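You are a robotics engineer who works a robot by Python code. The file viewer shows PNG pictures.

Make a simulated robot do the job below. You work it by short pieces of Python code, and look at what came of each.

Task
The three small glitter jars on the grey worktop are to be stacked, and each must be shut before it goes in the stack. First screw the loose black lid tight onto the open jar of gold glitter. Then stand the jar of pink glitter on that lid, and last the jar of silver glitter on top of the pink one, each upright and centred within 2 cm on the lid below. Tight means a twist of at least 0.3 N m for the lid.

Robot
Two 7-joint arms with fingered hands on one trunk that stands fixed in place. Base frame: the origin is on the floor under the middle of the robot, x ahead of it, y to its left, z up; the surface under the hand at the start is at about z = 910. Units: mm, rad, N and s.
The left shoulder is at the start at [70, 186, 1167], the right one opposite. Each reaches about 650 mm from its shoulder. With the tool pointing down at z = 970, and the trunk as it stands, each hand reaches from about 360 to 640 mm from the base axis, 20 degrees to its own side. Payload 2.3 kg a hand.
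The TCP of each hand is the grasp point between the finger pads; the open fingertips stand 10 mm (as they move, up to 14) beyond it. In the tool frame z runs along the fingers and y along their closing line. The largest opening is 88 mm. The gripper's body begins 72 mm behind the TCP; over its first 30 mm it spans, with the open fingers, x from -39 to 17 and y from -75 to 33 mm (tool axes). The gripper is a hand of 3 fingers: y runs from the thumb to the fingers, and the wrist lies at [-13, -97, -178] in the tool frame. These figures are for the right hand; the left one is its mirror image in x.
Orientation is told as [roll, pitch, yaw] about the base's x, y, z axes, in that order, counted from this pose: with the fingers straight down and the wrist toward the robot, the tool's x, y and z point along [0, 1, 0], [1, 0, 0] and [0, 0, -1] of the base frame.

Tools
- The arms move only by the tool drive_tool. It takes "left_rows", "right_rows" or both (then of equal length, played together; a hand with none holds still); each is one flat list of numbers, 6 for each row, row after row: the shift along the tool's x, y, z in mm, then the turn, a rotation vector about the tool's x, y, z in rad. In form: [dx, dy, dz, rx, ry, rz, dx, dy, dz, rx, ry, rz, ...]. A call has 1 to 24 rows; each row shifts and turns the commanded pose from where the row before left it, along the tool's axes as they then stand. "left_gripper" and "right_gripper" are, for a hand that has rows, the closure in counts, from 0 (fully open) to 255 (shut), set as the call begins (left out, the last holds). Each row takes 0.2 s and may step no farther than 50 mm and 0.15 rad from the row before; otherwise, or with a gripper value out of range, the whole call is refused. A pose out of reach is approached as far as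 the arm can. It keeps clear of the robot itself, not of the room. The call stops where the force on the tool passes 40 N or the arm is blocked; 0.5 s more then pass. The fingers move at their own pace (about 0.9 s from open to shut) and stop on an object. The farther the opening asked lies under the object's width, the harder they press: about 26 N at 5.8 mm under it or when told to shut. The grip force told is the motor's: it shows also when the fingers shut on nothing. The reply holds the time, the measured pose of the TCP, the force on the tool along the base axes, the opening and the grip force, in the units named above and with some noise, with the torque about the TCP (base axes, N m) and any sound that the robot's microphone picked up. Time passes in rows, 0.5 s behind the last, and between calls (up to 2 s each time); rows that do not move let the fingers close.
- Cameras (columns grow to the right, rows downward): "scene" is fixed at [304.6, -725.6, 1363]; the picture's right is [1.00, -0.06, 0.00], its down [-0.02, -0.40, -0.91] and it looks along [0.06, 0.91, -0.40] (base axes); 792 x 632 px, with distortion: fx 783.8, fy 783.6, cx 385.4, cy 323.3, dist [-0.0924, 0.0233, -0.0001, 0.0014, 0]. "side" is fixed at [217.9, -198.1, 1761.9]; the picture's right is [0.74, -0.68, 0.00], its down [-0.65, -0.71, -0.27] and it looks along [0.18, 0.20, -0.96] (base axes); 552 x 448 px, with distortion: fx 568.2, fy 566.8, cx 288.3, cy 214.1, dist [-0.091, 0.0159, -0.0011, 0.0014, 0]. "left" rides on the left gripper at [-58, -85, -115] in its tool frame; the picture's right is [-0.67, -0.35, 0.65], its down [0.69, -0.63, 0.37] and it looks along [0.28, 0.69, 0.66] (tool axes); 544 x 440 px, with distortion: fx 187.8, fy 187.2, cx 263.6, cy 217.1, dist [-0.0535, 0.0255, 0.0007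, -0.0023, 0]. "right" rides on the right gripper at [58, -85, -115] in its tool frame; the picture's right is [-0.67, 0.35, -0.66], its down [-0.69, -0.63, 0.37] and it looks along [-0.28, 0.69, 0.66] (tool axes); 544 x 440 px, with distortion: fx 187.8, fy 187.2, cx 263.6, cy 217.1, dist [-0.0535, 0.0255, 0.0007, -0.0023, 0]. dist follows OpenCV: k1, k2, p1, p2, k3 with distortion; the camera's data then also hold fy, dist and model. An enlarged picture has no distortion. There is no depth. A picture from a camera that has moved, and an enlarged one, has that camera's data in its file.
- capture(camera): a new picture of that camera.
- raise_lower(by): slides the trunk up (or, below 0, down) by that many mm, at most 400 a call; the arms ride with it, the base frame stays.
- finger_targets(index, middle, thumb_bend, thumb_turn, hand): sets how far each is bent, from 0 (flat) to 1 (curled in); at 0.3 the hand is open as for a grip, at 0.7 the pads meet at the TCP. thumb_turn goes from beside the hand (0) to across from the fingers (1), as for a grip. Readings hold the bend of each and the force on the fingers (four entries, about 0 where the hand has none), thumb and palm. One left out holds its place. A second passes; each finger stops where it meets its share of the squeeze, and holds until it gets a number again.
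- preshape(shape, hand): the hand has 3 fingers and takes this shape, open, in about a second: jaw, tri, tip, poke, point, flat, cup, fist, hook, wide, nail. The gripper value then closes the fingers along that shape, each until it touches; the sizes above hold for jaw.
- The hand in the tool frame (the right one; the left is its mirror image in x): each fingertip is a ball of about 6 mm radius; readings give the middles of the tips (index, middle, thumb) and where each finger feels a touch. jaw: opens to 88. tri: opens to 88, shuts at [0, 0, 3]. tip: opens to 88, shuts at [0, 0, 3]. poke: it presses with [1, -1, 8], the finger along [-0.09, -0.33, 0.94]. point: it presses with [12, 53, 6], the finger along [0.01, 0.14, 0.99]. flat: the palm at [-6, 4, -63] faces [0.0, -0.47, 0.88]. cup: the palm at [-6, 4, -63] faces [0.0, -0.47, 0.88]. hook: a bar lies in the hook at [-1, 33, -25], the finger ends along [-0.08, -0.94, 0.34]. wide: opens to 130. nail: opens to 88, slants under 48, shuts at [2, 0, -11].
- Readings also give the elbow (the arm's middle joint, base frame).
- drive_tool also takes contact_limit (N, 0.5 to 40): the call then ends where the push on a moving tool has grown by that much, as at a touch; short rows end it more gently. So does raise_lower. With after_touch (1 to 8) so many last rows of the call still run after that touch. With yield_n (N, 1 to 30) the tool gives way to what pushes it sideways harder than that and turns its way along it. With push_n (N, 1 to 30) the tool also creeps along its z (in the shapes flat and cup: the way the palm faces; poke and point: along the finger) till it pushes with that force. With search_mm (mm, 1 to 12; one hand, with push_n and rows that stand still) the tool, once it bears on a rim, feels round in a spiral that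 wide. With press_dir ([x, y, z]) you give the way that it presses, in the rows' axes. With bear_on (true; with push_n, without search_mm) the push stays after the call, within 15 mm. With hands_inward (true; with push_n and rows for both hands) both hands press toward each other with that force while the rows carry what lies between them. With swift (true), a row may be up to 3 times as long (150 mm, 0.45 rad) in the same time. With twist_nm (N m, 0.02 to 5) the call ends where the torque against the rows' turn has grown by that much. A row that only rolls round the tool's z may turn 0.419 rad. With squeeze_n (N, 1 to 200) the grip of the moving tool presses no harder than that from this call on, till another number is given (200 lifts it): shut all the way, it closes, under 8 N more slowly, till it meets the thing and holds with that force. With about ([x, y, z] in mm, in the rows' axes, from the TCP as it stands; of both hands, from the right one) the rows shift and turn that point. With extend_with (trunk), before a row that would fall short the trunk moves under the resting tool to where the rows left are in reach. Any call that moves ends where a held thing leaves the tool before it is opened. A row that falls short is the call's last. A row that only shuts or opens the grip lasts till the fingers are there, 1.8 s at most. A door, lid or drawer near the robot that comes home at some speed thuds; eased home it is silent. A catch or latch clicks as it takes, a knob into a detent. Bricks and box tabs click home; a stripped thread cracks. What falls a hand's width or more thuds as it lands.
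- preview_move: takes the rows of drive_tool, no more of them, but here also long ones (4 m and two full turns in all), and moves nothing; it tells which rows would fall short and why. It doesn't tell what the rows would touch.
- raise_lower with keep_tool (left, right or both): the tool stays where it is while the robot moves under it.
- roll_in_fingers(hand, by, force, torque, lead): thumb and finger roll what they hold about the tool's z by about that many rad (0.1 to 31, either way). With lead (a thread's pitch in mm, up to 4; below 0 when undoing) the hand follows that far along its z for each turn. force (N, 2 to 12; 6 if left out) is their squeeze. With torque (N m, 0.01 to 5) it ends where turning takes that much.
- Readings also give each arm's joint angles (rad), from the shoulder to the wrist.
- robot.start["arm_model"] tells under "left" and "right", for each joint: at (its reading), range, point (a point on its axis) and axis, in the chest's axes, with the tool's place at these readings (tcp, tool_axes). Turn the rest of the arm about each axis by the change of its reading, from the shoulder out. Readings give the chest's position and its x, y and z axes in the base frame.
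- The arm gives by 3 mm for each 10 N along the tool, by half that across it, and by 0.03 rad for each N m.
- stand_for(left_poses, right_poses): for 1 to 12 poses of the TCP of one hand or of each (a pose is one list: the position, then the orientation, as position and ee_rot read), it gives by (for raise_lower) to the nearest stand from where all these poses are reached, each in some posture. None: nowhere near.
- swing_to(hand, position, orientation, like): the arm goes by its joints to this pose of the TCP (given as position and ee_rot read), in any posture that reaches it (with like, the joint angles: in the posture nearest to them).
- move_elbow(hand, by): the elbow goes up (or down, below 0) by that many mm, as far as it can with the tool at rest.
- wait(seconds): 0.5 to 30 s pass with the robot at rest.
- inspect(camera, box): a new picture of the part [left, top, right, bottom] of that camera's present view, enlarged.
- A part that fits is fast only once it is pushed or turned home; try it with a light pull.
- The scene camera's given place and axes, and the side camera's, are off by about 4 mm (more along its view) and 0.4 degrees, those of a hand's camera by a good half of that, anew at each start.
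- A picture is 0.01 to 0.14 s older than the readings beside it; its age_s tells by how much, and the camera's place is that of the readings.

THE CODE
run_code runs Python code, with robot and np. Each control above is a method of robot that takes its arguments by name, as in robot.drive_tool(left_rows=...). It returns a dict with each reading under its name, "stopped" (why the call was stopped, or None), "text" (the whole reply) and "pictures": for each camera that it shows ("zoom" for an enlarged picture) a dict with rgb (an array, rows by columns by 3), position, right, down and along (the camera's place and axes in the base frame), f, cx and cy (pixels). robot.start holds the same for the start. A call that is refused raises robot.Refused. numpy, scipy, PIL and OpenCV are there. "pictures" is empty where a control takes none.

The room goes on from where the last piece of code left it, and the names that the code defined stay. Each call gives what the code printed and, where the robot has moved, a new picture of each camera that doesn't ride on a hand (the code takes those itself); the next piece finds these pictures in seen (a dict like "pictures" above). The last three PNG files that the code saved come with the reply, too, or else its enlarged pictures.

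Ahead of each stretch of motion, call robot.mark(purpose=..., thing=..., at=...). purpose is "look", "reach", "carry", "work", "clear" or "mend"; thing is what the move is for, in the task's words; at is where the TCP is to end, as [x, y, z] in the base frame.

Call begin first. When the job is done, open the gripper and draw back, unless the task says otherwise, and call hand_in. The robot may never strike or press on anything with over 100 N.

Request:
begin()

```text
The code runs in /workdir/runs/start0.
t: 0.0
left_position: [364.3, 100.4, 1220.7]
left_ee_rot: [0.001, 0.0, 0.001]
left_ft_force: [0.4, -1.1, -0.5]
left_torque: [0.04, 0.04, 0.0]
left_finger_gap: 87.7
left_grip_force: 0.0
left_shape: jaw
left_bend: [0.3, 0.3, 0.3, 0.97]
left_finger forces: [0.0, 0.0, 0.1, 0.0, 0.1, 0.0]
left_fingertips: [[-4.9, 48.2, 2.1], [8.6, 51.1, 2.5], [0.5, -50.8, 0.8]]
left_joint angles: [2.634, 0.604, 1.326, 1.794, 1.901, 1.497, -2.005]
left_elbow: [172.0, 298.5, 1338.1]
right_position: [368.4, -268.6, 1153.6]
right_ee_rot: [0.002, -0.001, 0.0]
right_ft_force: [0.6, 0.7, -0.2]
right_torque: [0.01, 0.02, 0.0]
right_finger_gap: 87.6
right_grip_force: 0.1
right_shape: jaw
right_bend: [0.3, 0.3, 0.3, 0.97]
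right_finger forces: [0.0, 0.0, 0.0, 0.0, 0.0, 0.1]
right_fingertips: [[5.3, 48.8, 1.6], [-9.0, 49.7, 2.3], [0.4, -49.6, 1.1]]
right_joint angles: [2.971, 1.211, 0.74, 2.021, -1.396, -1.367, 0.686]
right_elbow: [104.6, -395.6, 1256.3]
trunk travel left (down, up): [-725.0, 115.0]
chest position: [4.1, -0.9, 1166.8]
chest axes: [[1.0, -0.0002, -0.0033], [0.0002, 1.0, 0.0013], [0.0033, -0.0013, 1.0]]
at 0 s; pictures: scene, side
```

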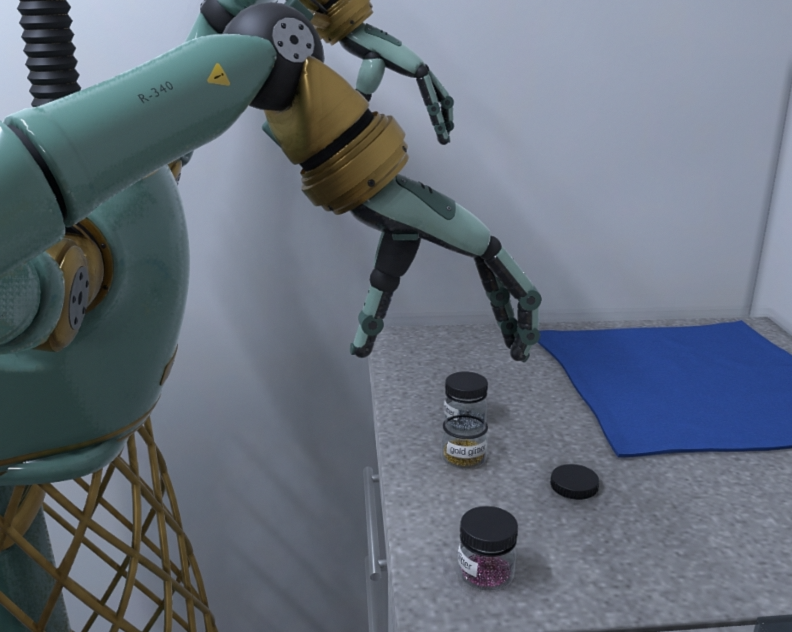

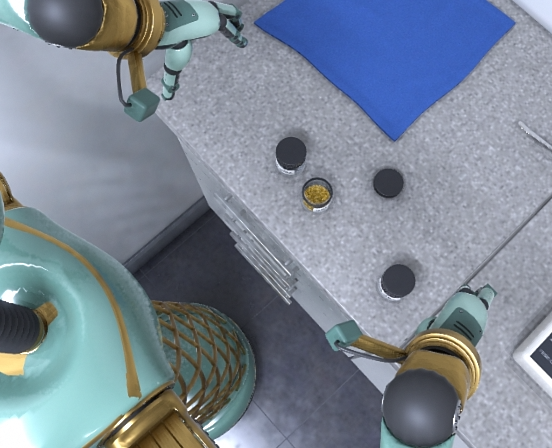

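```python
import numpy as np, cv2
from PIL import Image
st=robot.start
print({k:(v if k not in('pictures',) else list(v.keys())) for k,v in st.items()})
for c,p in st['pictures'].items():
    print(c,{k:v for k,v in p.items() if k!='rgb'})
z1=robot.inspect(camera='scene',box=[420,355,620,505])
z2=robot.inspect(camera='scene',box=[420,480,580,608])
z3=robot.inspect(camera='side',box=[260,120,420,240])
for z in (z1,z2,z3):
    p=z['pictures']['zoom']; print(p['rgb'].shape,{k:v for k,v in p.items() if k!='rgb'})
```

```text
{'stopped': None, 'text': 't: 0.0\nleft_position: [364.3, 100.4, 1220.7]\nleft_ee_rot: [0.001, 0.0, 0.001]\nleft_ft_force: [0.4, -1.1, -0.5]\nleft_torque: [0.04, 0.04, 0.0]\nleft_finger_gap: 87.7\nleft_grip_force: 0.0\nleft_shape: jaw\nleft_bend: [0.3, 0.3, 0.3, 0.97]\nleft_finger forces: [0.0, 0.0, 0.1, 0.0, 0.1, 0.0]\nleft_fingertips: [[-4.9, 48.2, 2.1], [8.6, 51.1, 2.5], [0.5, -50.8, 0.8]]\nleft_joint angles: [2.634, 0.604, 1.326, 1.794, 1.901, 1.497, -2.005]\nleft_elbow: [172.0, 298.5, 1338.1]\nright_position: [368.4, -268.6, 1153.6]\nright_ee_rot: [0.002, -0.001, 0.0]\nright_ft_force: [0.6, 0.7, -0.2]\nright_torque: [0.01, 0.02, 0.0]\nright_finger_gap: 87.6\nright_grip_force: 0.1\nright_shape: jaw\nright_bend: [0.3, 0.3, 0.3, 0.97]\nright_finger forces: [0.0, 0.0, 0.0, 0.0, 0.0, 0.1]\nright_fingertips: [[5.3, 48.8, 1.6], [-9.0, 49.7, 2.3], [0.4, -49.6, 1.1]]\nright_joint angles: [2.971, 1.211, 0.74, 2.021, -1.396, -1.367, 0.686]\nright_elbow: [104.6, -395.6, 1256.3]\ntrunk travel left (down, up): [-725.0, 115.0]\nchest position: [4.1, -0.9, 1166.8]\nchest axes: [[1.0, -0.0002, -0.0033], [0.0002, 1.0, 0.0013], [0.0033, -0.0013, 1.0]]', 't': 0.0, 'left_position': [364.3, 100.4, 1220.7], 'left_ee_rot': [0.001, 0.0, 0.001], 'left_ft_force': [0.4, -1.1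, -0.5], 'left_torque': [0.04, 0.04, 0.0], 'left_finger_gap': 87.7, 'left_grip_force': 0.0, 'left_shape': 'jaw', 'left_bend': [0.3, 0.3, 0.3, 0.97], 'left_finger forces': [0.0, 0.0, 0.1, 0.0, 0.1, 0.0], 'left_fingertips': [[-4.9, 48.2, 2.1], [8.6, 51.1, 2.5], [0.5, -50.8, 0.8]], 'left_joint angles': [2.634, 0.604, 1.326, 1.794, 1.901, 1.497, -2.005], 'left_elbow': [172.0, 298.5, 1338.1], 'right_position': [368.4, -268.6, 1153.6], 'right_ee_rot': [0.002, -0.001, 0.0], 'right_ft_force': [0.6, 0.7, -0.2], 'right_torque': [0.01, 0.02, 0.0], 'right_finger_gap': 87.6, 'right_grip_force': 0.1, 'right_shape': 'jaw', 'right_bend': [0.3, 0.3, 0.3, 0.97], 'right_finger forces': [0.0, 0.0, 0.0, 0.0, 0.0, 0.1], 'right_fingertips': [[5.3, 48.8, 1.6], [-9.0, 49.7, 2.3], [0.4, -49.6, 1.1]], 'right_joint angles': [2.971, 1.211, 0.74, 2.021, -1.396, -1.367, 0.686], 'right_elbow': [104.6, -395.6, 1256.3], 'trunk travel left (down, up)': [-725.0, 115.0], 'chest position': [4.1, -0.9, 1166.8], 'chest axes': [[1.0, -0.0002, -0.0033], [0.0002, 1.0, 0.0013], [0.0033, -0.0013, 1.0]], 'pictures': ['scene', 'right', 'left', 'side'], 'arm_model': {'left': {'at': [2.6337, 0.60319, 1.32662, 1.7935, 1.90119, 1.49767, -2.00486], 'range': [[-1.15192, 2.96706], [-0.40143, 2.56563], [-2.56563, 2.56563], [0.03491, 2.51327], [-2.86234, 2.86234], [-2.00713, 2.00713], [-3.00197, 3.00197]], 'point': [[66.1, 133.8, -0.2], [66.1, 187.5, -0.3], [93.4, 226.5, 49.1], [168.2, 299.1, 172.9], [205.1, 246.7, 204.3], [259.4, 116.8, 232.7], [292.7, 116.7, 189.0]], 'axis': [[0.0, -1.0, 0.0013], [-0.8754, 0.0007, 0.4834], [-0.3981, -0.5682, -0.7202], [0.7832, 0.1983, -0.5893], [-0.378, 0.9044, -0.1979], [0.7211, 0.4216, 0.5497], [-0.6067, 0.0013, 0.7949]], 'slides': [False, False, False, False, False, False, False], 'tcp':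 [357.3, 103.8, 55.5], 'tool_axes': [[-0.0002, 1.0, -0.0018], [1.0, 0.0002, 0.0061], [0.0061, -0.0018, -1.0]]}, 'right': {'at': [2.9709, 1.21073, 0.74089, 2.02057, -1.39609, -1.36747, 0.68591], 'range': [[-1.15192, 2.96706], [-0.40143, 2.56563], [-2.56563, 2.56563], [0.03491, 2.51327], [-2.86234, 2.86234], [-2.00713, 2.00713], [-3.00197, 3.00197]], 'point': [[66.1, -130.6, 0.1], [66.1, -184.4, 0.2], [70.1, -248.6, 24.1], [98.7, -392.9, 91.4], [157.2, -367.9, 123.8], [261.3, -278.7, 166.7], [294.6, -278.7, 123.0]], 'axis': [[0.0, -1.0, 0.0013], [0.986, -0.0002, -0.1666], [0.0587, -0.9354, 0.3486], [-0.5504, 0.261, 0.7931], [0.7245, 0.6213, 0.2983], [0.5042, -0.7729, 0.3852], [0.6066, -0.0005, -0.795]], 'slides': [False, False, False, False, False, False, False], 'tcp': [359.2, -266.2, -10.6], 'tool_axes': [[-0.0009, 1.0, -0.0013], [1.0, 0.0009, 0.006], [0.006, -0.0013, -1.0]]}}}
scene {'position': array([ 304.6, -725.6, 1363. ]), 'right': array([ 0.9981, -0.0614,  0.    ]), 'down': array([-0.0249, -0.4039, -0.9144]), 'along': array([ 0.0562,  0.9127, -0.4047]), 'f': 783.8, 'cx': 385.4, 'cy': 323.3, 'fy': 783.6, 'dist': array([-0.0924,  0.0233, -0.0001,  0.0014,  0.    ]), 'model': 'radial', 'age_s': 0.043}
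right {'position': array([ 282. , -210.2, 1269.1]), 'right': array([ 0.3491, -0.6706,  0.6546]), 'down': array([-0.6298, -0.6852, -0.3659]), 'along': array([ 0.6939, -0.2844, -0.6615]), 'f': 187.8, 'cx': 263.6, 'cy': 217.1, 'fy': 187.2, 'dist': array([-0.0535,  0.0255,  0.0007, -0.0023,  0.    ]), 'model': 'radial', 'age_s': 0.031}
left {'position': array([ 280.5,   42. , 1337. ]), 'right': array([-0.3483, -0.6703, -0.6553]), 'down': array([-0.6307,  0.6847, -0.3652]), 'along': array([ 0.6935,  0.2861, -0.6613]), 'f': 187.8, 'cx': 263.6, 'cy': 217.1, 'fy': 187.2, 'dist': array([-0.0535,  0.0255,  0.0007, -0.0023,  0.    ]), 'model': 'radial', 'age_s': 0.036}
side {'position': array([ 217.9, -198.1, 1761.9]), 'right': array([ 0.7374, -0.6754,  0.    ]), 'down': array([-0.6502, -0.7099, -0.2707]), 'along': array([ 0.1828,  0.1996, -0.9627]), 'f': 568.2, 'cx': 288.3, 'cy': 214.1, 'fy': 566.8, 'dist': array([-0.091 ,  0.0159, -0.0011,  0.0014,  0.    ]), 'model': 'radial', 'age_s': 0.047}
(632, 792, 3) {'position': array([ 304.6, -725.6, 1363. ]), 'right': array([ 0.9981, -0.0614,  0.    ]), 'down': array([-0.0249, -0.4039, -0.9144]), 'along': array([ 0.0562,  0.9127, -0.4047]), 'f': 3061.8, 'cx': -135.4, 'cy': -105.4, 'age_s': 0.043}
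(632, 792, 3) {'position': array([ 304.6, -725.6, 1363. ]), 'right': array([ 0.9981, -0.0614,  0.    ]), 'down': array([-0.0249, -0.4039, -0.9144]), 'along': array([ 0.0562,  0.9127, -0.4047]), 'f': 3744.4, 'cx': -159.5, 'cy': -751.6, 'age_s': 0.043}
(449, 552, 3) {'position': array([ 217.9, -198.1, 1761.9]), 'right': array([ 0.7374, -0.6754,  0.    ]), 'down': array([-0.6502, -0.7099, -0.2707]), 'along': array([ 0.1828,  0.1996, -0.9627]), 'f': 1950.0, 'cx': 97.3, 'cy': 342.7, 'age_s': 0.047}
at 0 s; pictures: 002_zoom.png, 003_zoom.png, 004_zoom.png
```

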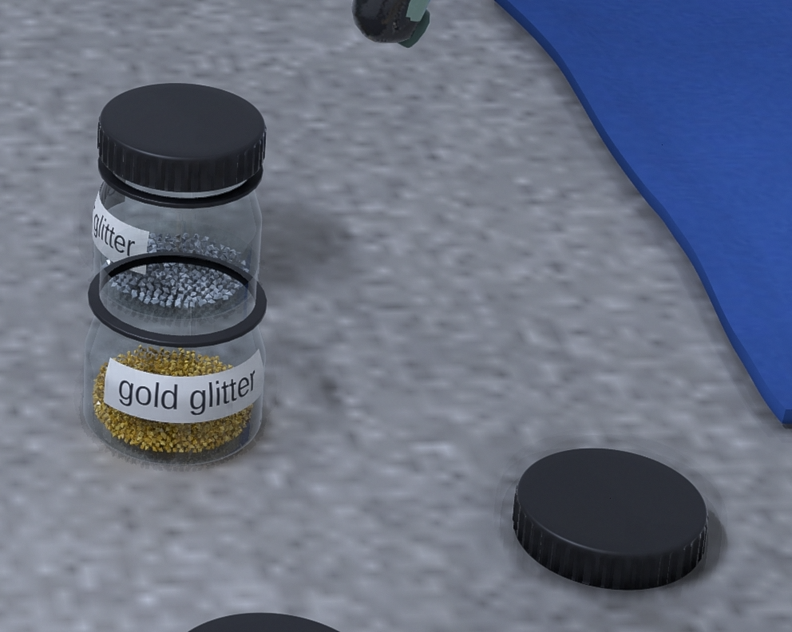

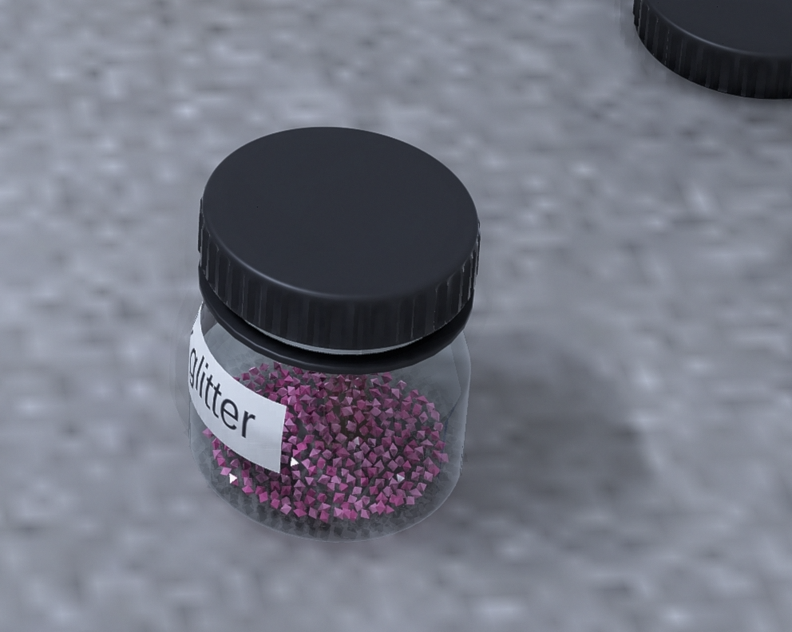

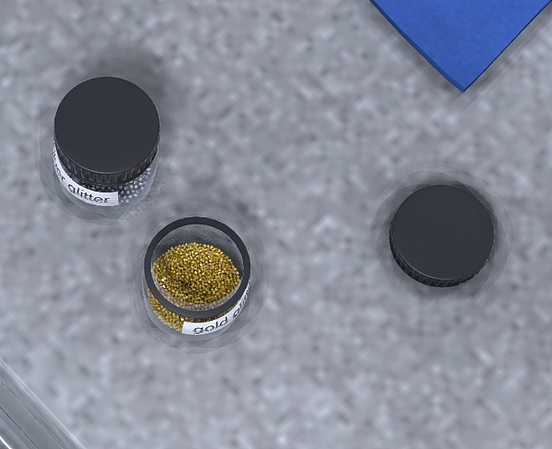

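```python
Z={}
Z['s1']=z1['pictures']['zoom'];Z['s2']=z2['pictures']['zoom'];Z['t1']=z3['pictures']['zoom']
Z['s3']=robot.inspect(camera='scene',box=[400,365,532,470])['pictures']['zoom']
Z['t2']=robot.inspect(camera='side',box=[272,157,364,232])['pictures']['zoom']
Z['t3']=robot.inspect(camera='side',box=[352,244,444,319])['pictures']['zoom']
Z['t4']=robot.inspect(camera='side',box=[342,146,434,221])['pictures']['zoom']
Z['t5']=robot.inspect(camera='side',box=[245,118,337,193])['pictures']['zoom']
Z['s4']=robot.inspect(camera='scene',box=[509,429,641,534])['pictures']['zoom']
Image.fromarray(Z['s3']['rgb']).resize((1584,1264),Image.LANCZOS).save('a.png')
Image.fromarray(np.vstack([np.hstack([Z['t2']['rgb'][:448],Z['t3']['rgb'][:448]]),np.hstack([Z['t4']['rgb'][:448],Z['t5']['rgb'][:448]])])).save('b.png')
Image.fromarray(np.hstack([st['pictures']['left']['rgb'],st['pictures']['right']['rgb']])).save('c.png')
for k,p in Z.items(): print(k,p['rgb'].shape,p['f'],p['cx'],p['cy'])
```

```text
s1 (632, 792, 3) 3061.8 -135.4 -105.4
s2 (632, 792, 3) 3744.4 -159.5 -751.6
t1 (449, 552, 3) 1950.0 97.3 342.7
s3 (632, 792, 3) 4674.7 -87.0 -248.6
t2 (449, 552, 3) 3389.3 98.4 341.7
t3 (449, 552, 3) 3350.2 -375.5 -177.3
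t4 (449, 552, 3) 3373.5 -318.7 407.5
t5 (449, 552, 3) 3385.3 259.9 575.4
s4 (632, 792, 3) 4583.0 -725.0 -620.0
at 0 s; pictures: a.png, b.png, c.png
```

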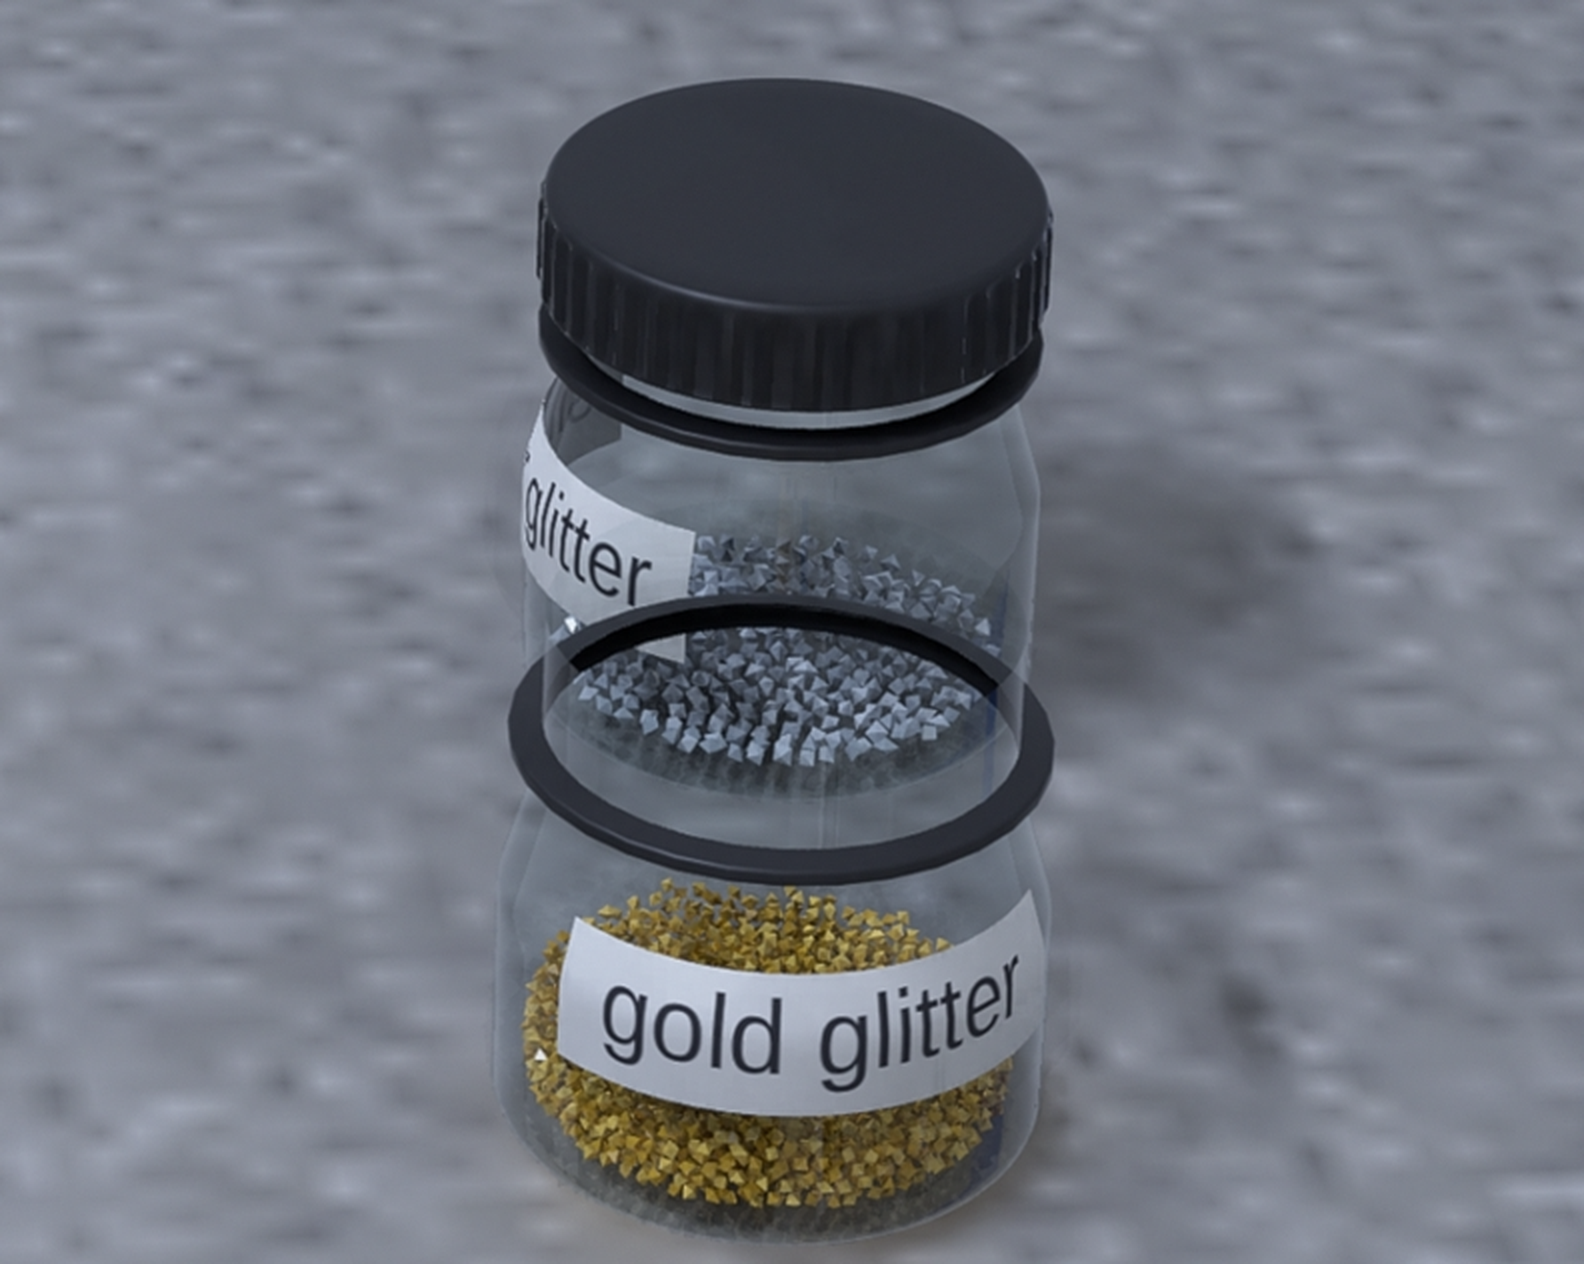

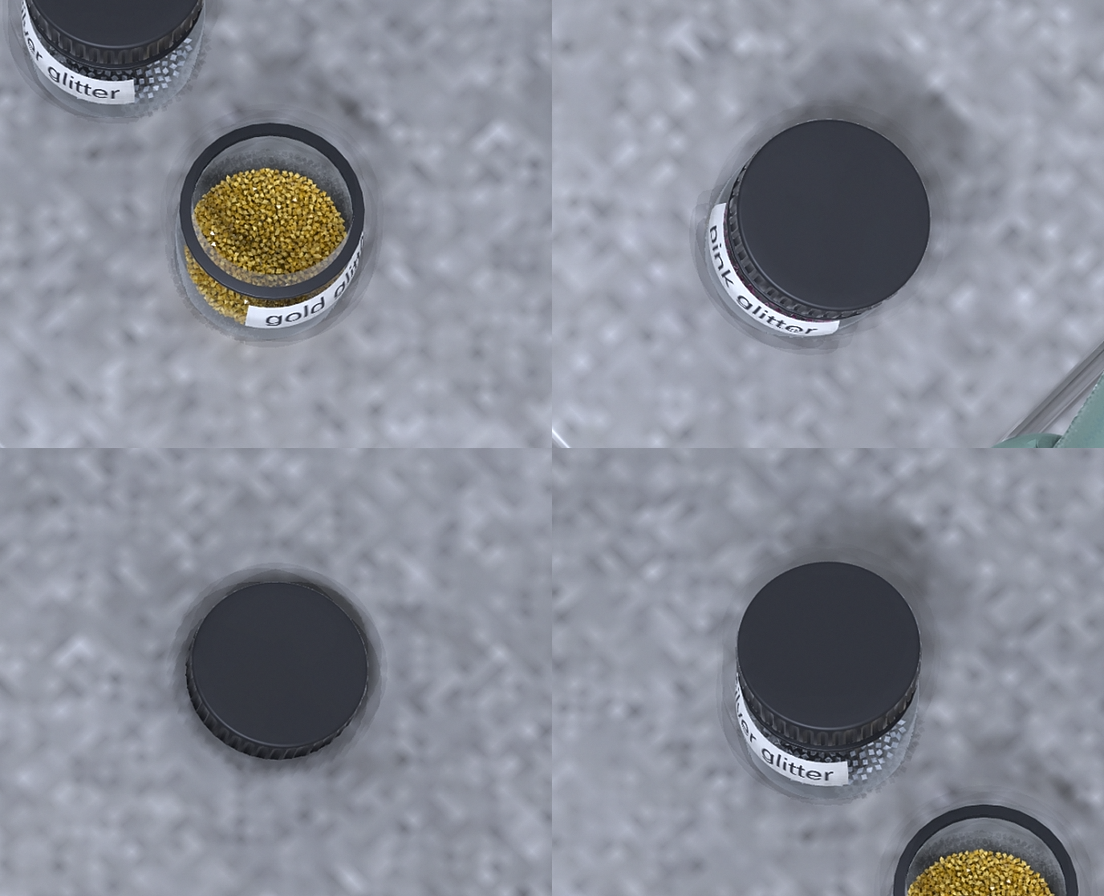

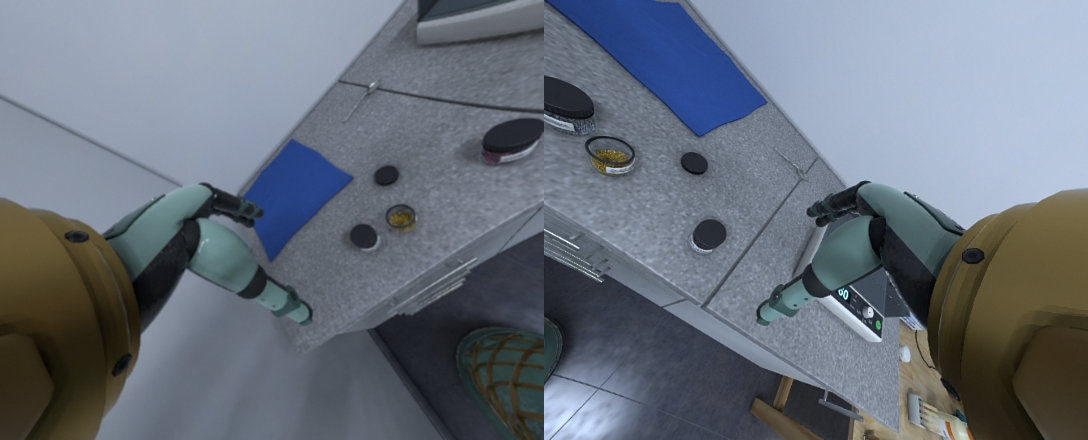

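```python
def ray(p,u,v):
    if 'dist' in p and p.get('dist') is not None:
        K=np.array([[p['f'],0,p['cx']],[0,p.get('fy',p['f']),p['cy']],[0,0,1]])
        x,y=cv2.undistortPoints(np.array([[[u,v]]],float),K,np.array(p['dist'],float))[0,0]
    else:
        x=(u-p['cx'])/p['f'];y=(v-p['cy'])/p['f']
    d=x*np.array(p['right'])+y*np.array(p['down'])+np.array(p['along'])
    return np.array(p['position'],float),d/np.linalg.norm(d)
def onz(p,u,v,z):
    o,d=ray(p,u,v);return o+d*(z-o[2])/d[2]
def proj(p,P):
    P=np.atleast_2d(P)-np.array(p['position'])
    x=P@p['right'];y=P@p['down'];z=P@p['along'];x=x/z;y=y/z
    if 'dist' in p and p.get('dist') is not None:
        k1,k2,p1,p2,k3=p['dist'];r2=x*x+y*y;R=1+k1*r2+k2*r2*r2+k3*r2**3
        x,y=x*R+2*p1*x*y+p2*(r2+2*x*x),y*R+p1*(r2+2*y*y)+2*p2*x*y
    return np.stack([p['cx']+p['f']*x,p['cy']+p.get('fy',p['f'])*y],1)
def tri(rs):
    A=np.zeros((3,3));b=np.zeros(3)
    for o,d in rs:
        M=np.eye(3)-np.outer(d,d);A+=M;b+=M@o
    P=np.linalg.solve(A,b)
    return P,[round(float(np.linalg.norm(np.cross(P-o,d))),1) for o,d in rs]
print('silver top',tri([ray(Z['s3'],796/2,194/2),ray(Z['t5'],829-552,645-448)]))
print('gold ring',tri([ray(Z['s3'],782/2,728/2),ray(Z['t2'],272,208)]))
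print('lid top',tri([ray(Z['s1'],610,502),ray(Z['t4'],280,663-448)]))
print('pink top',tri([ray(Z['s2'],340,213),ray(Z['t3'],835-552,215)]))
def enh(a,lo,hi,s=2):
    a=np.clip((a.astype(float)-lo)/(hi-lo),0,1)*255
    return Image.fromarray(a.astype('uint8')).resize((int(a.shape[1]*s),int(a.shape[0]*s)),Image.LANCZOS)
enh(Z['s3']['rgb'][200:632,200:600],70,170,3).save('a.png')
enh(Z['t2']['rgb'][80:380,130:420],90,200,4).save('b.png')
enh(Z['s4']['rgb'],0,150,1.5).save('c.png')
```

```text
silver top (array([443.29800791,  41.95141718, 949.49184826]), [0.4, 0.4])
gold ring (array([431.14031078, -30.66775061, 935.99777635]), [0.3, 0.3])
lid top (array([533.9248867 , -89.5799127 , 907.19986145]), [0.4, 0.4])
pink top (array([ 422.49170511, -211.3532573 ,  951.75765234]), [0.4, 0.4])
at 0 s; pictures: a.png, b.png, c.png
```

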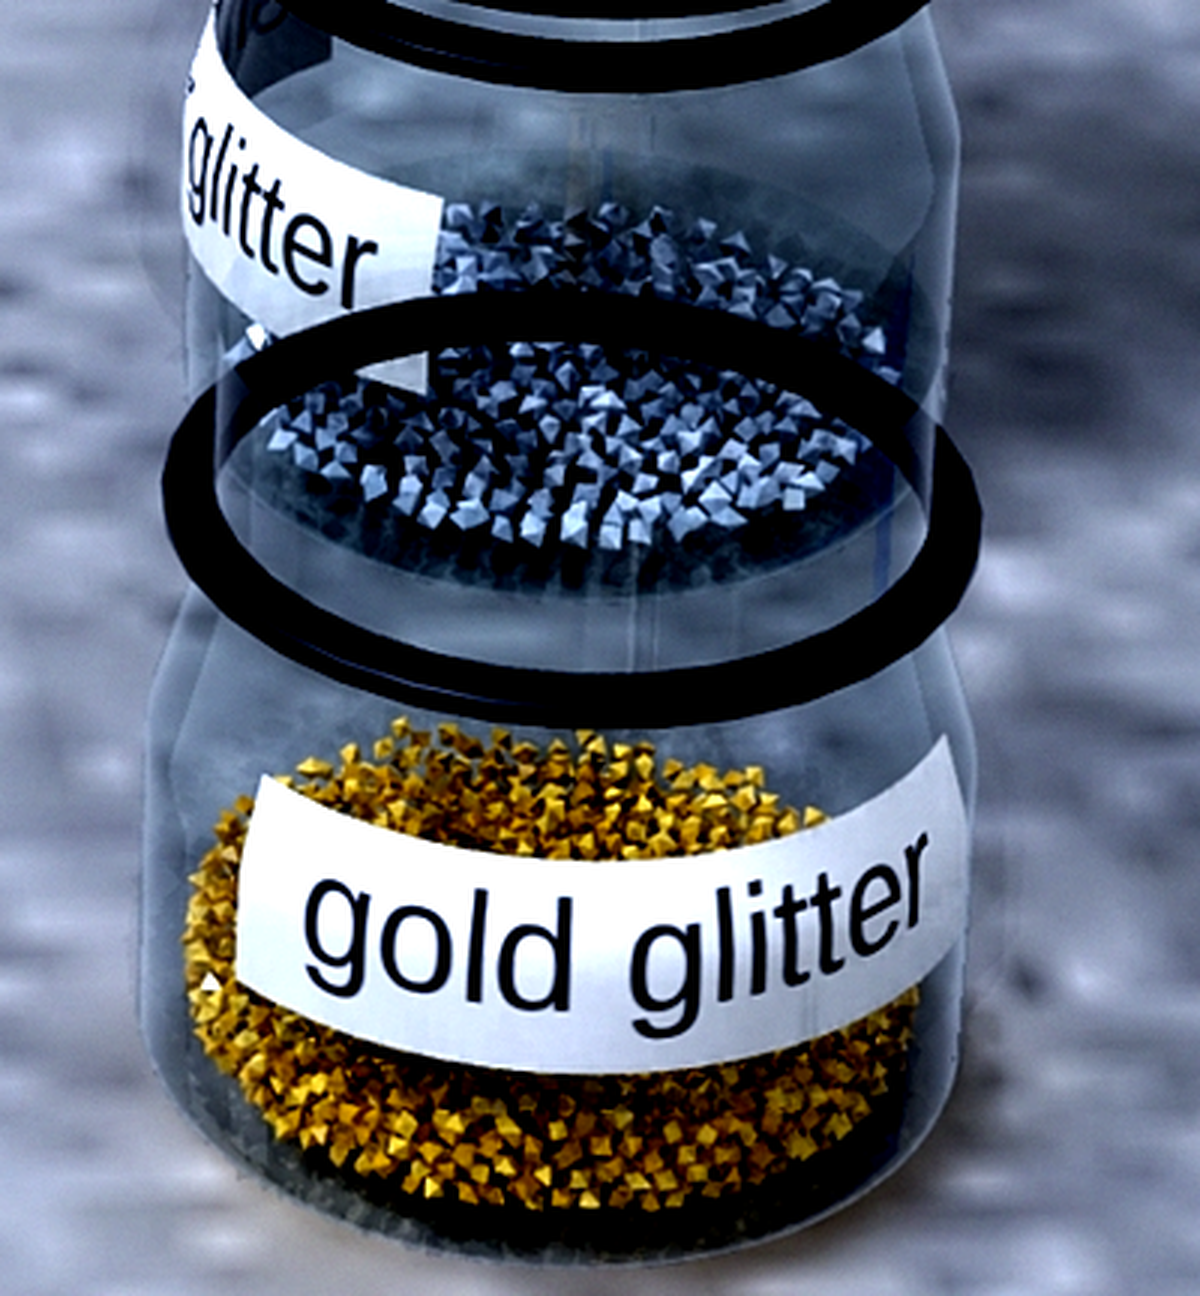

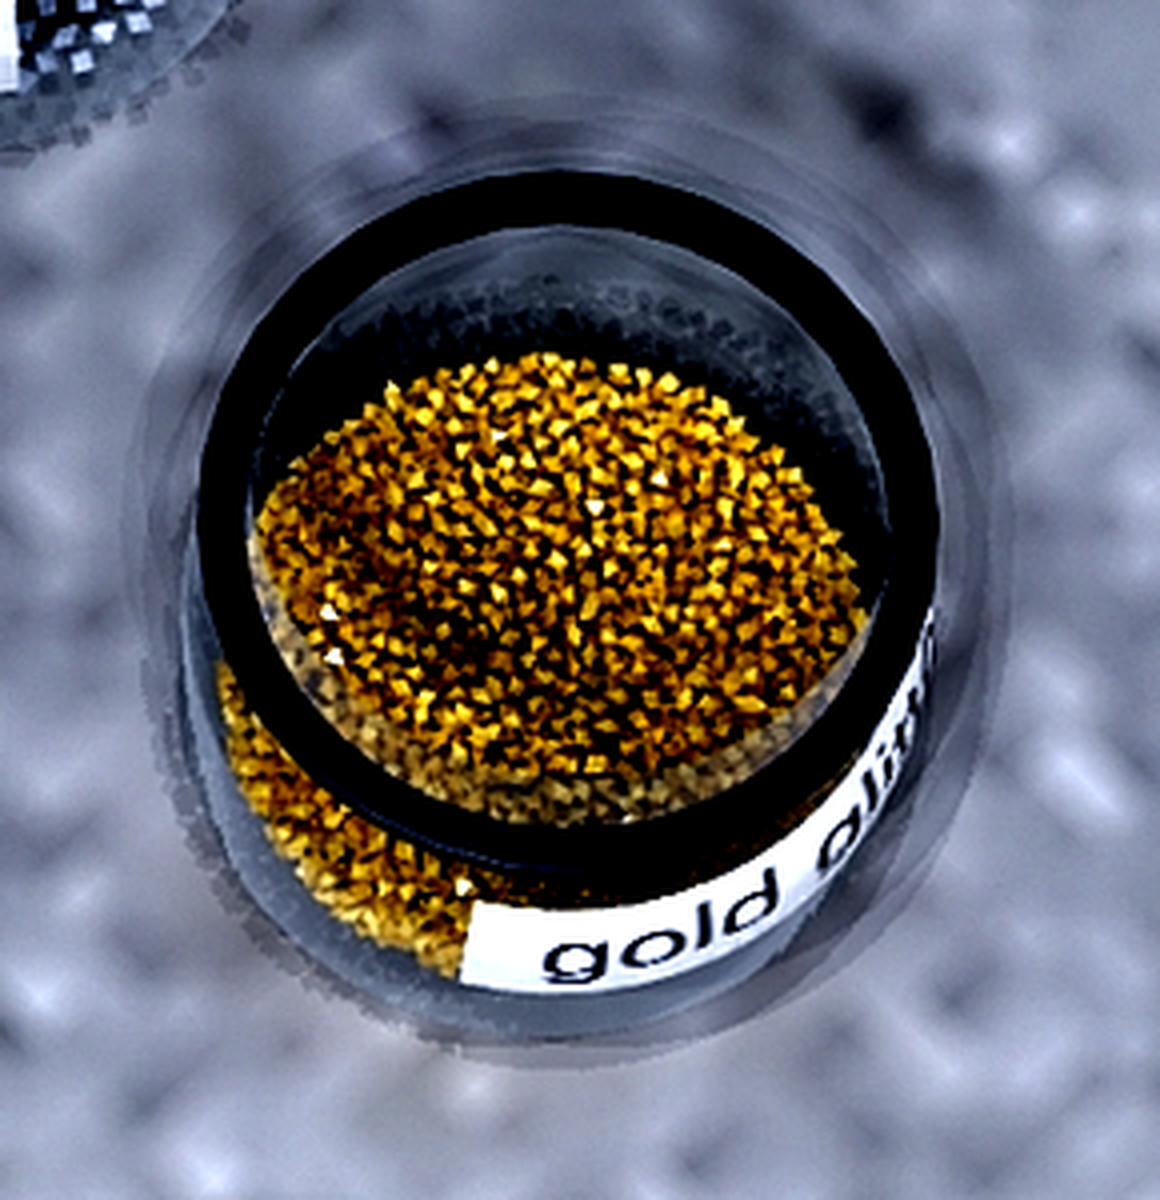

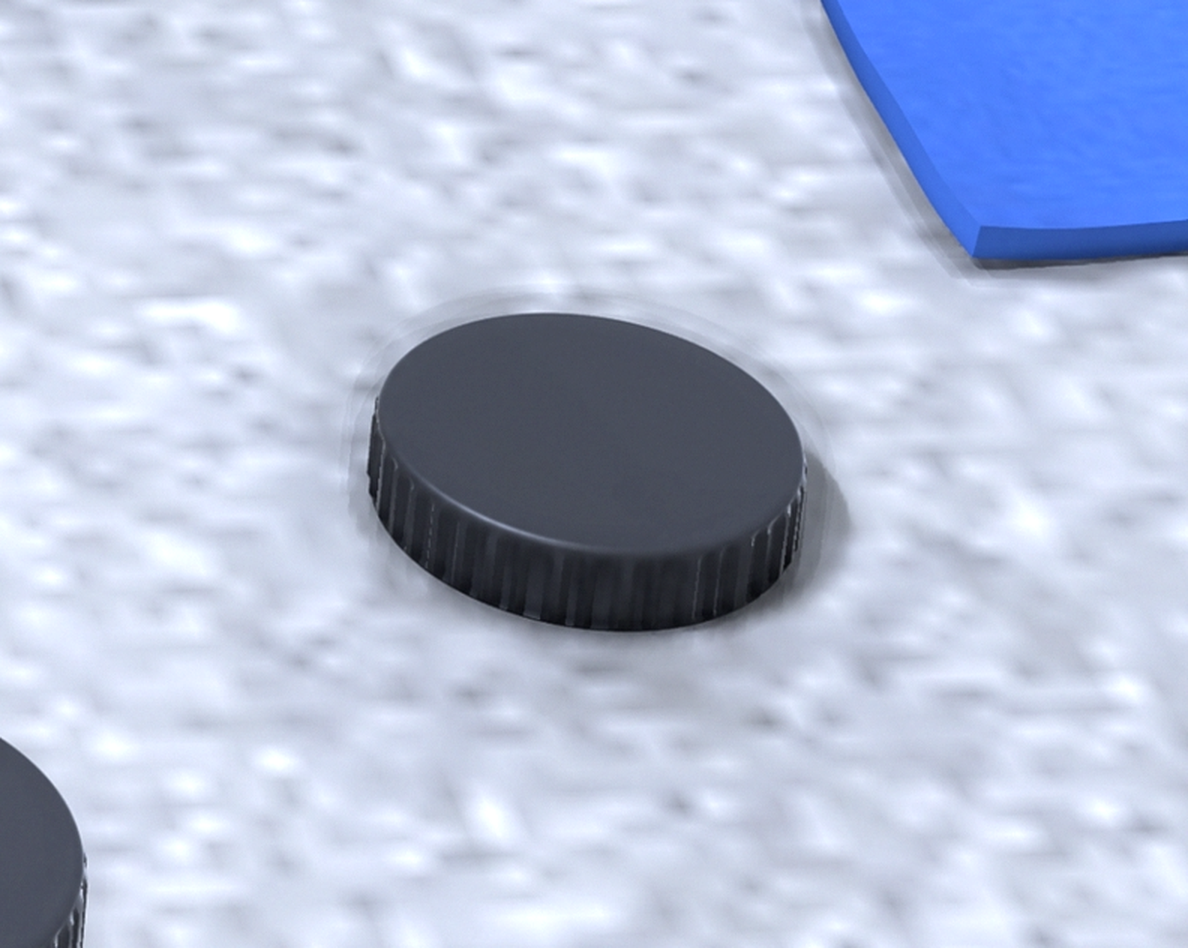

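```python
P0=dict(silver=np.array([443.3,42,949.5]),gold=np.array([431.1,-30.7,936]),lid=np.array([533.9,-89.6,907.2]),pink=np.array([422.5,-211.4,951.8]))
def zoom_at(cam,pic,P,w):
    u,v=proj(pic,P)[0];H,W=pic['rgb'].shape[:2];h=w*H/W
    l=min(max(u-w/2,0),W-w);t=min(max(v-h/2,0),H-h)
    r=robot.inspect(camera=cam,box=[int(l),int(t),int(l+w),int(t+h)])
    return r['pictures']['zoom']
HZ={}
for cam in('left','right'):
    pic=st['pictures'][cam]
    for n,P in P0.items():
        HZ[cam,n]=zoom_at(cam,pic,P,90)
def sheet(ps,cols,name):
    H=max(p.shape[0] for p in ps);W=max(p.shape[1] for p in ps)
    rows=(len(ps)+cols-1)//cols
    S=np.zeros((H*rows,W*cols,3),'uint8')
    for i,p in enumerate(ps): S[(i//cols)*H:(i//cols)*H+p.shape[0],(i%cols)*W:(i%cols)*W+p.shape[1]]=p
    Image.fromarray(S).save(name)
def marked(p,Ps,col=(255,0,0)):
    a=p['rgb'].copy()
    for u,v in proj(p,np.array(Ps)):
        if abs(u)<1e4 and abs(v)<1e4: cv2.drawMarker(a,(int(round(u)),int(round(v))),col,cv2.MARKER_CROSS,10,1)
    return a
sheet([marked(HZ[k],[P0[k[1]]]) for k in HZ],4,'a.png')
from scipy.spatial.transform import Rotation as Rot
R0=np.array([[0,1,0],[1,0,0],[0,0,-1.]]).T
def Rof(e): return Rot.from_euler('xyz',e).as_matrix()@R0
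def tips(r,h): return np.array(r[h+'_position'])+np.array(r[h+'_fingertips'])@Rof(r[h+'_ee_rot']).T
Z['hr']=robot.inspect(camera='scene',box=[300,150,600,390])['pictures']['zoom']
Z['hl']=robot.inspect(camera='scene',box=[320,10,500,154])['pictures']['zoom']
Z['tl']=robot.inspect(camera='side',box=[120,0,280,130])['pictures']['zoom']
Z['tr']=robot.inspect(camera='side',box=[400,260,520,357])['pictures']['zoom']
sheet([marked(Z['hr'],tips(st,'right')),marked(Z['hl'],tips(st,'left'))],2,'b.png')
sheet([marked(Z['tr'],tips(st,'right')),marked(Z['tl'],tips(st,'left'))],2,'c.png')
sp=st['pictures']['side']
for uv in[(160,112),(200,163),(320,322),(395,140),(255,22)]: print(uv,onz(sp,*uv,898))
```

```text
(160, 112) [343.55264755 257.89096074 898.        ]
(200, 163) [334.46086988 141.76374565 898.        ]
(320, 322) [ 302.86775806 -175.85906267  898.        ]
(395, 140) [597.18266245 -43.94150389 898.        ]
(255, 22) [576.90047433 281.16774965 898.        ]
at 0 s; pictures: b.png, c.png
```

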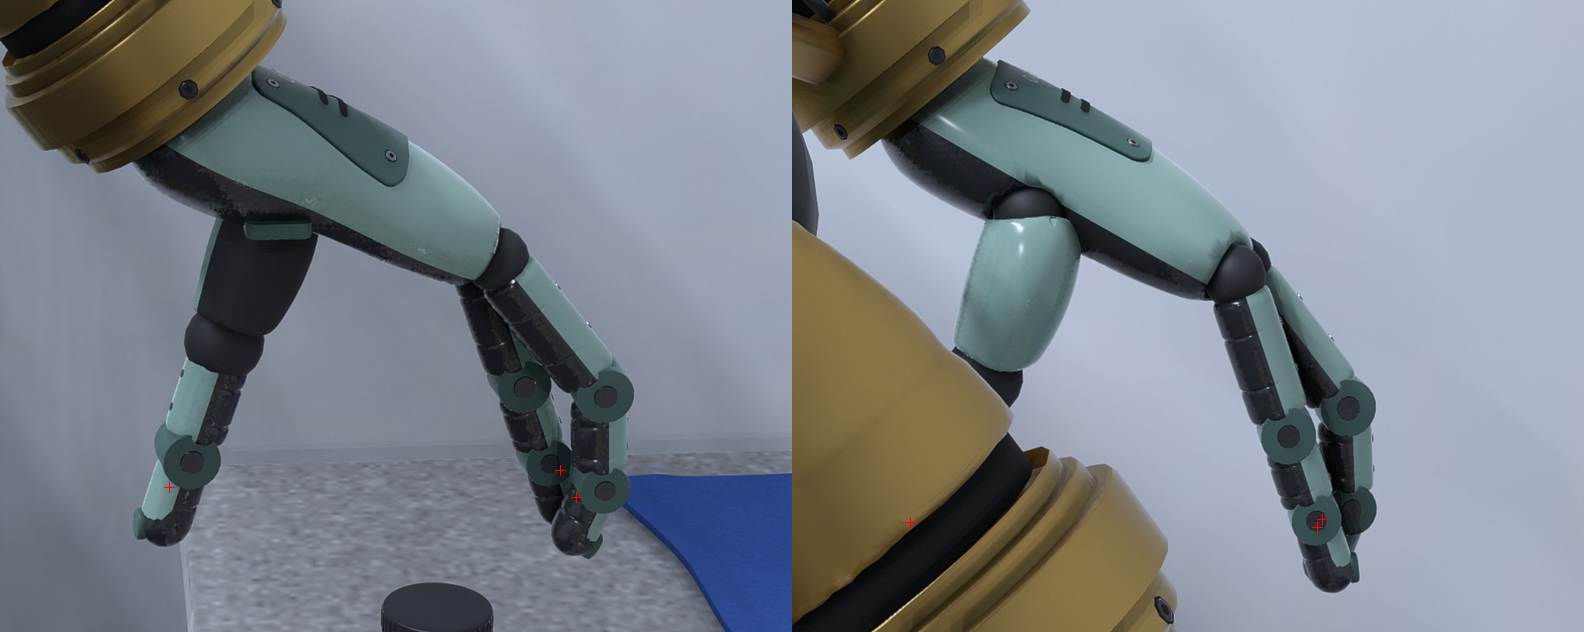

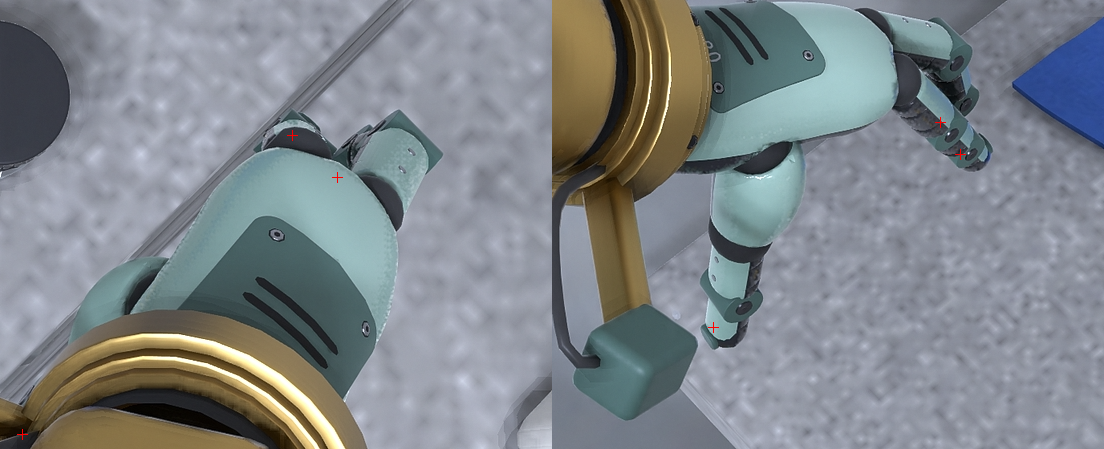

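View /workdir/runs/start0/a.png

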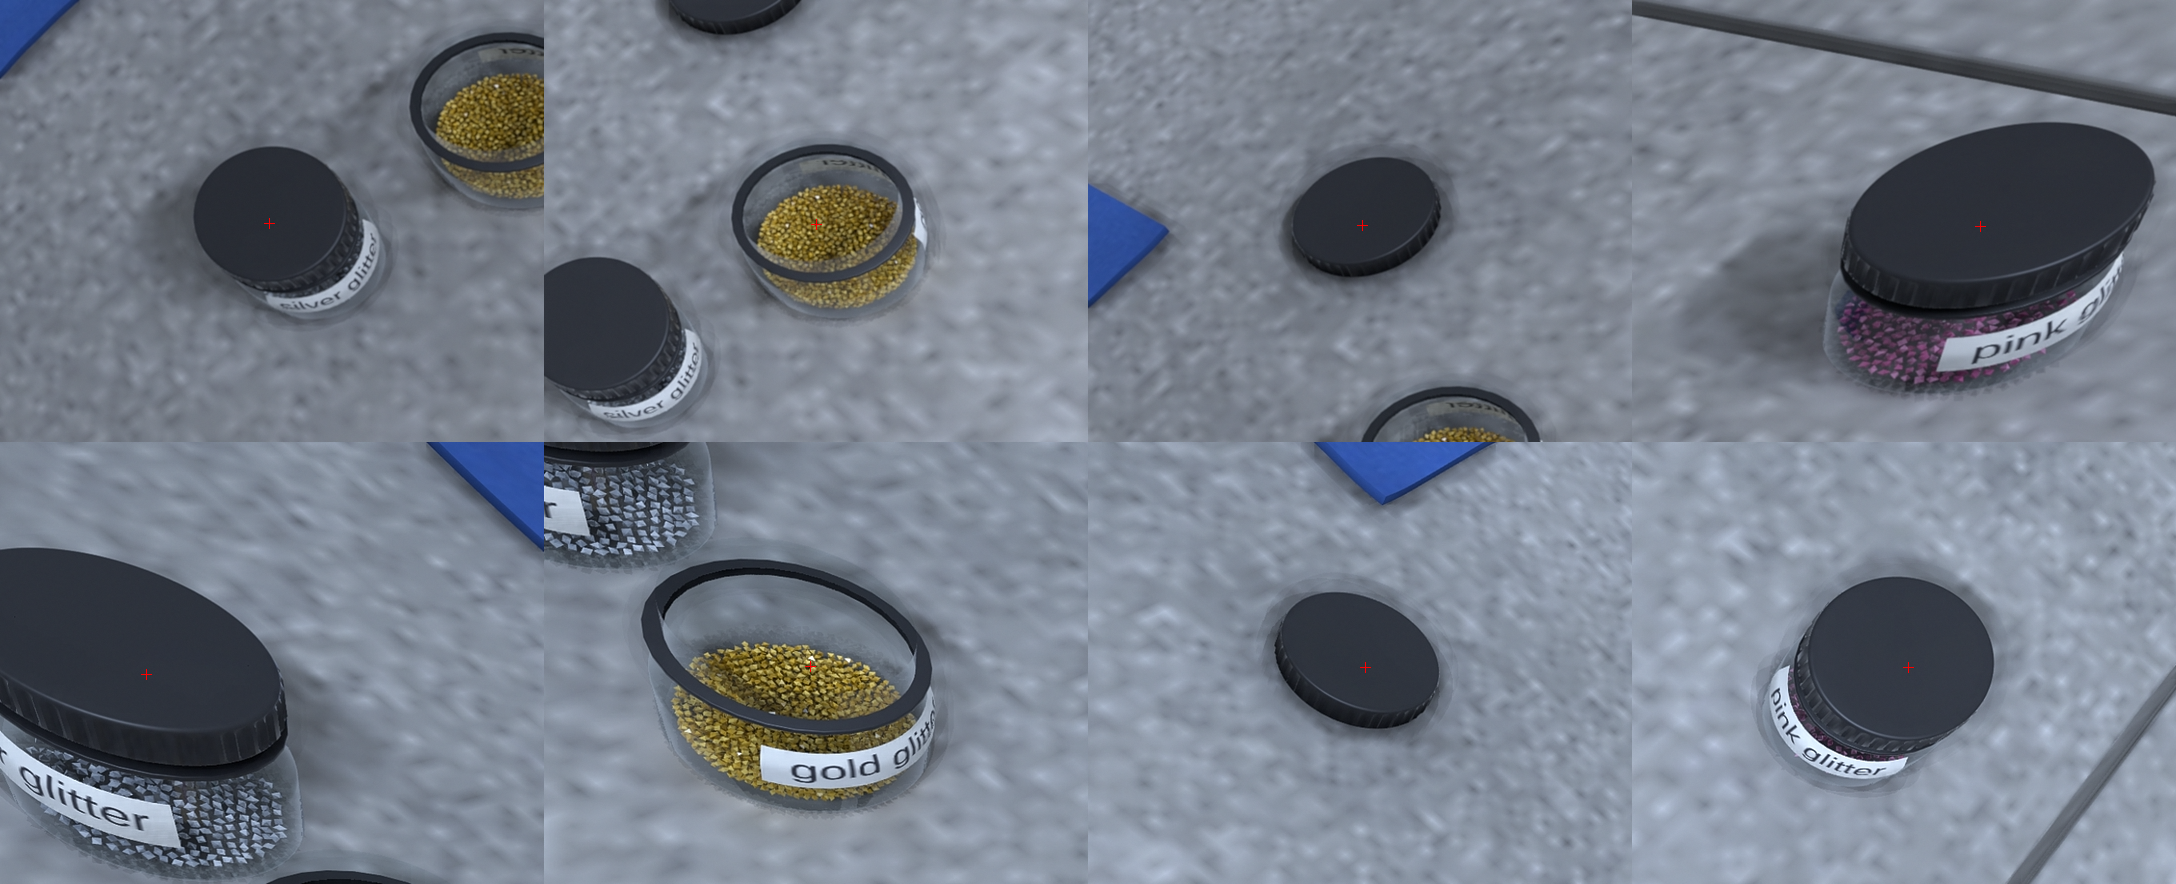

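```python
from scipy.optimize import least_squares
from scipy import ndimage as ndi
HZ['right','silver']=robot.inspect(camera='right',box=[0,55,90,128])['pictures']['zoom']
def blob(p,seed,thr=None,up=3):
    g=cv2.resize(p['rgb'].astype(np.float32),None,fx=up,fy=up,interpolation=cv2.INTER_CUBIC)
    v=g.max(2)
    if thr is None: thr=92
    m=(v<thr)&((g.max(2)-g.min(2))<26)
    m=ndi.binary_opening(m,iterations=up*2)
    L,n=ndi.label(m)
    ys,xs=np.nonzero(m);i=np.argmin((xs-seed[0]*up)**2+(ys-seed[1]*up)**2)
    m=ndi.binary_fill_holes(L==L[ys[i],xs[i]])
    c=max(cv2.findContours(m.astype('uint8'),cv2.RETR_EXTERNAL,cv2.CHAIN_APPROX_NONE)[0],key=len)[:,0,:]
    return (c+0.5)/up-0.5
obs=[('scene','silver',Z['s3'],(398,97)),('scene','gold',Z['s3'],(390,433)),('scene','lid',Z['s4'],(395,290)),('scene','pink',Z['s2'],(340,213)),
('side','silver',Z['t5'],(277,197)),('side','gold',Z['t2'],(272,128)),('side','lid',Z['t4'],(280,215)),('side','pink',Z['t3'],(283,215)),
('left','silver',HZ['left','silver'],(270,215)),('left','gold',HZ['left','gold'],(193,215)),('left','lid',HZ['left','lid'],(275,215)),('left','pink',HZ['left','pink'],(360,200)),
('right','silver',HZ['right','silver'],(150,230)),('right','gold',HZ['right','gold'],(250,283)),('right','lid',HZ['right','lid'],(270,215)),('right','pink',HZ['right','pink'],(270,215))]
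C=[];ims=[]
for cam,n,p,s in obs:
    c=blob(p,s,thr=85 if cam!='side' else 100);C.append(c)
    a=p['rgb'].copy()
    for u,v in c[::2]: a[int(round(v)).__index__() if v<a.shape[0]-1 else -1,min(int(round(u)),a.shape[1]-1)]=(255,0,0)
    ims.append(cv2.resize(a,(450,360),interpolation=cv2.INTER_AREA))
sheet(ims,4,'a.png')
```

```text
at 0 s; pictures: a.png
```

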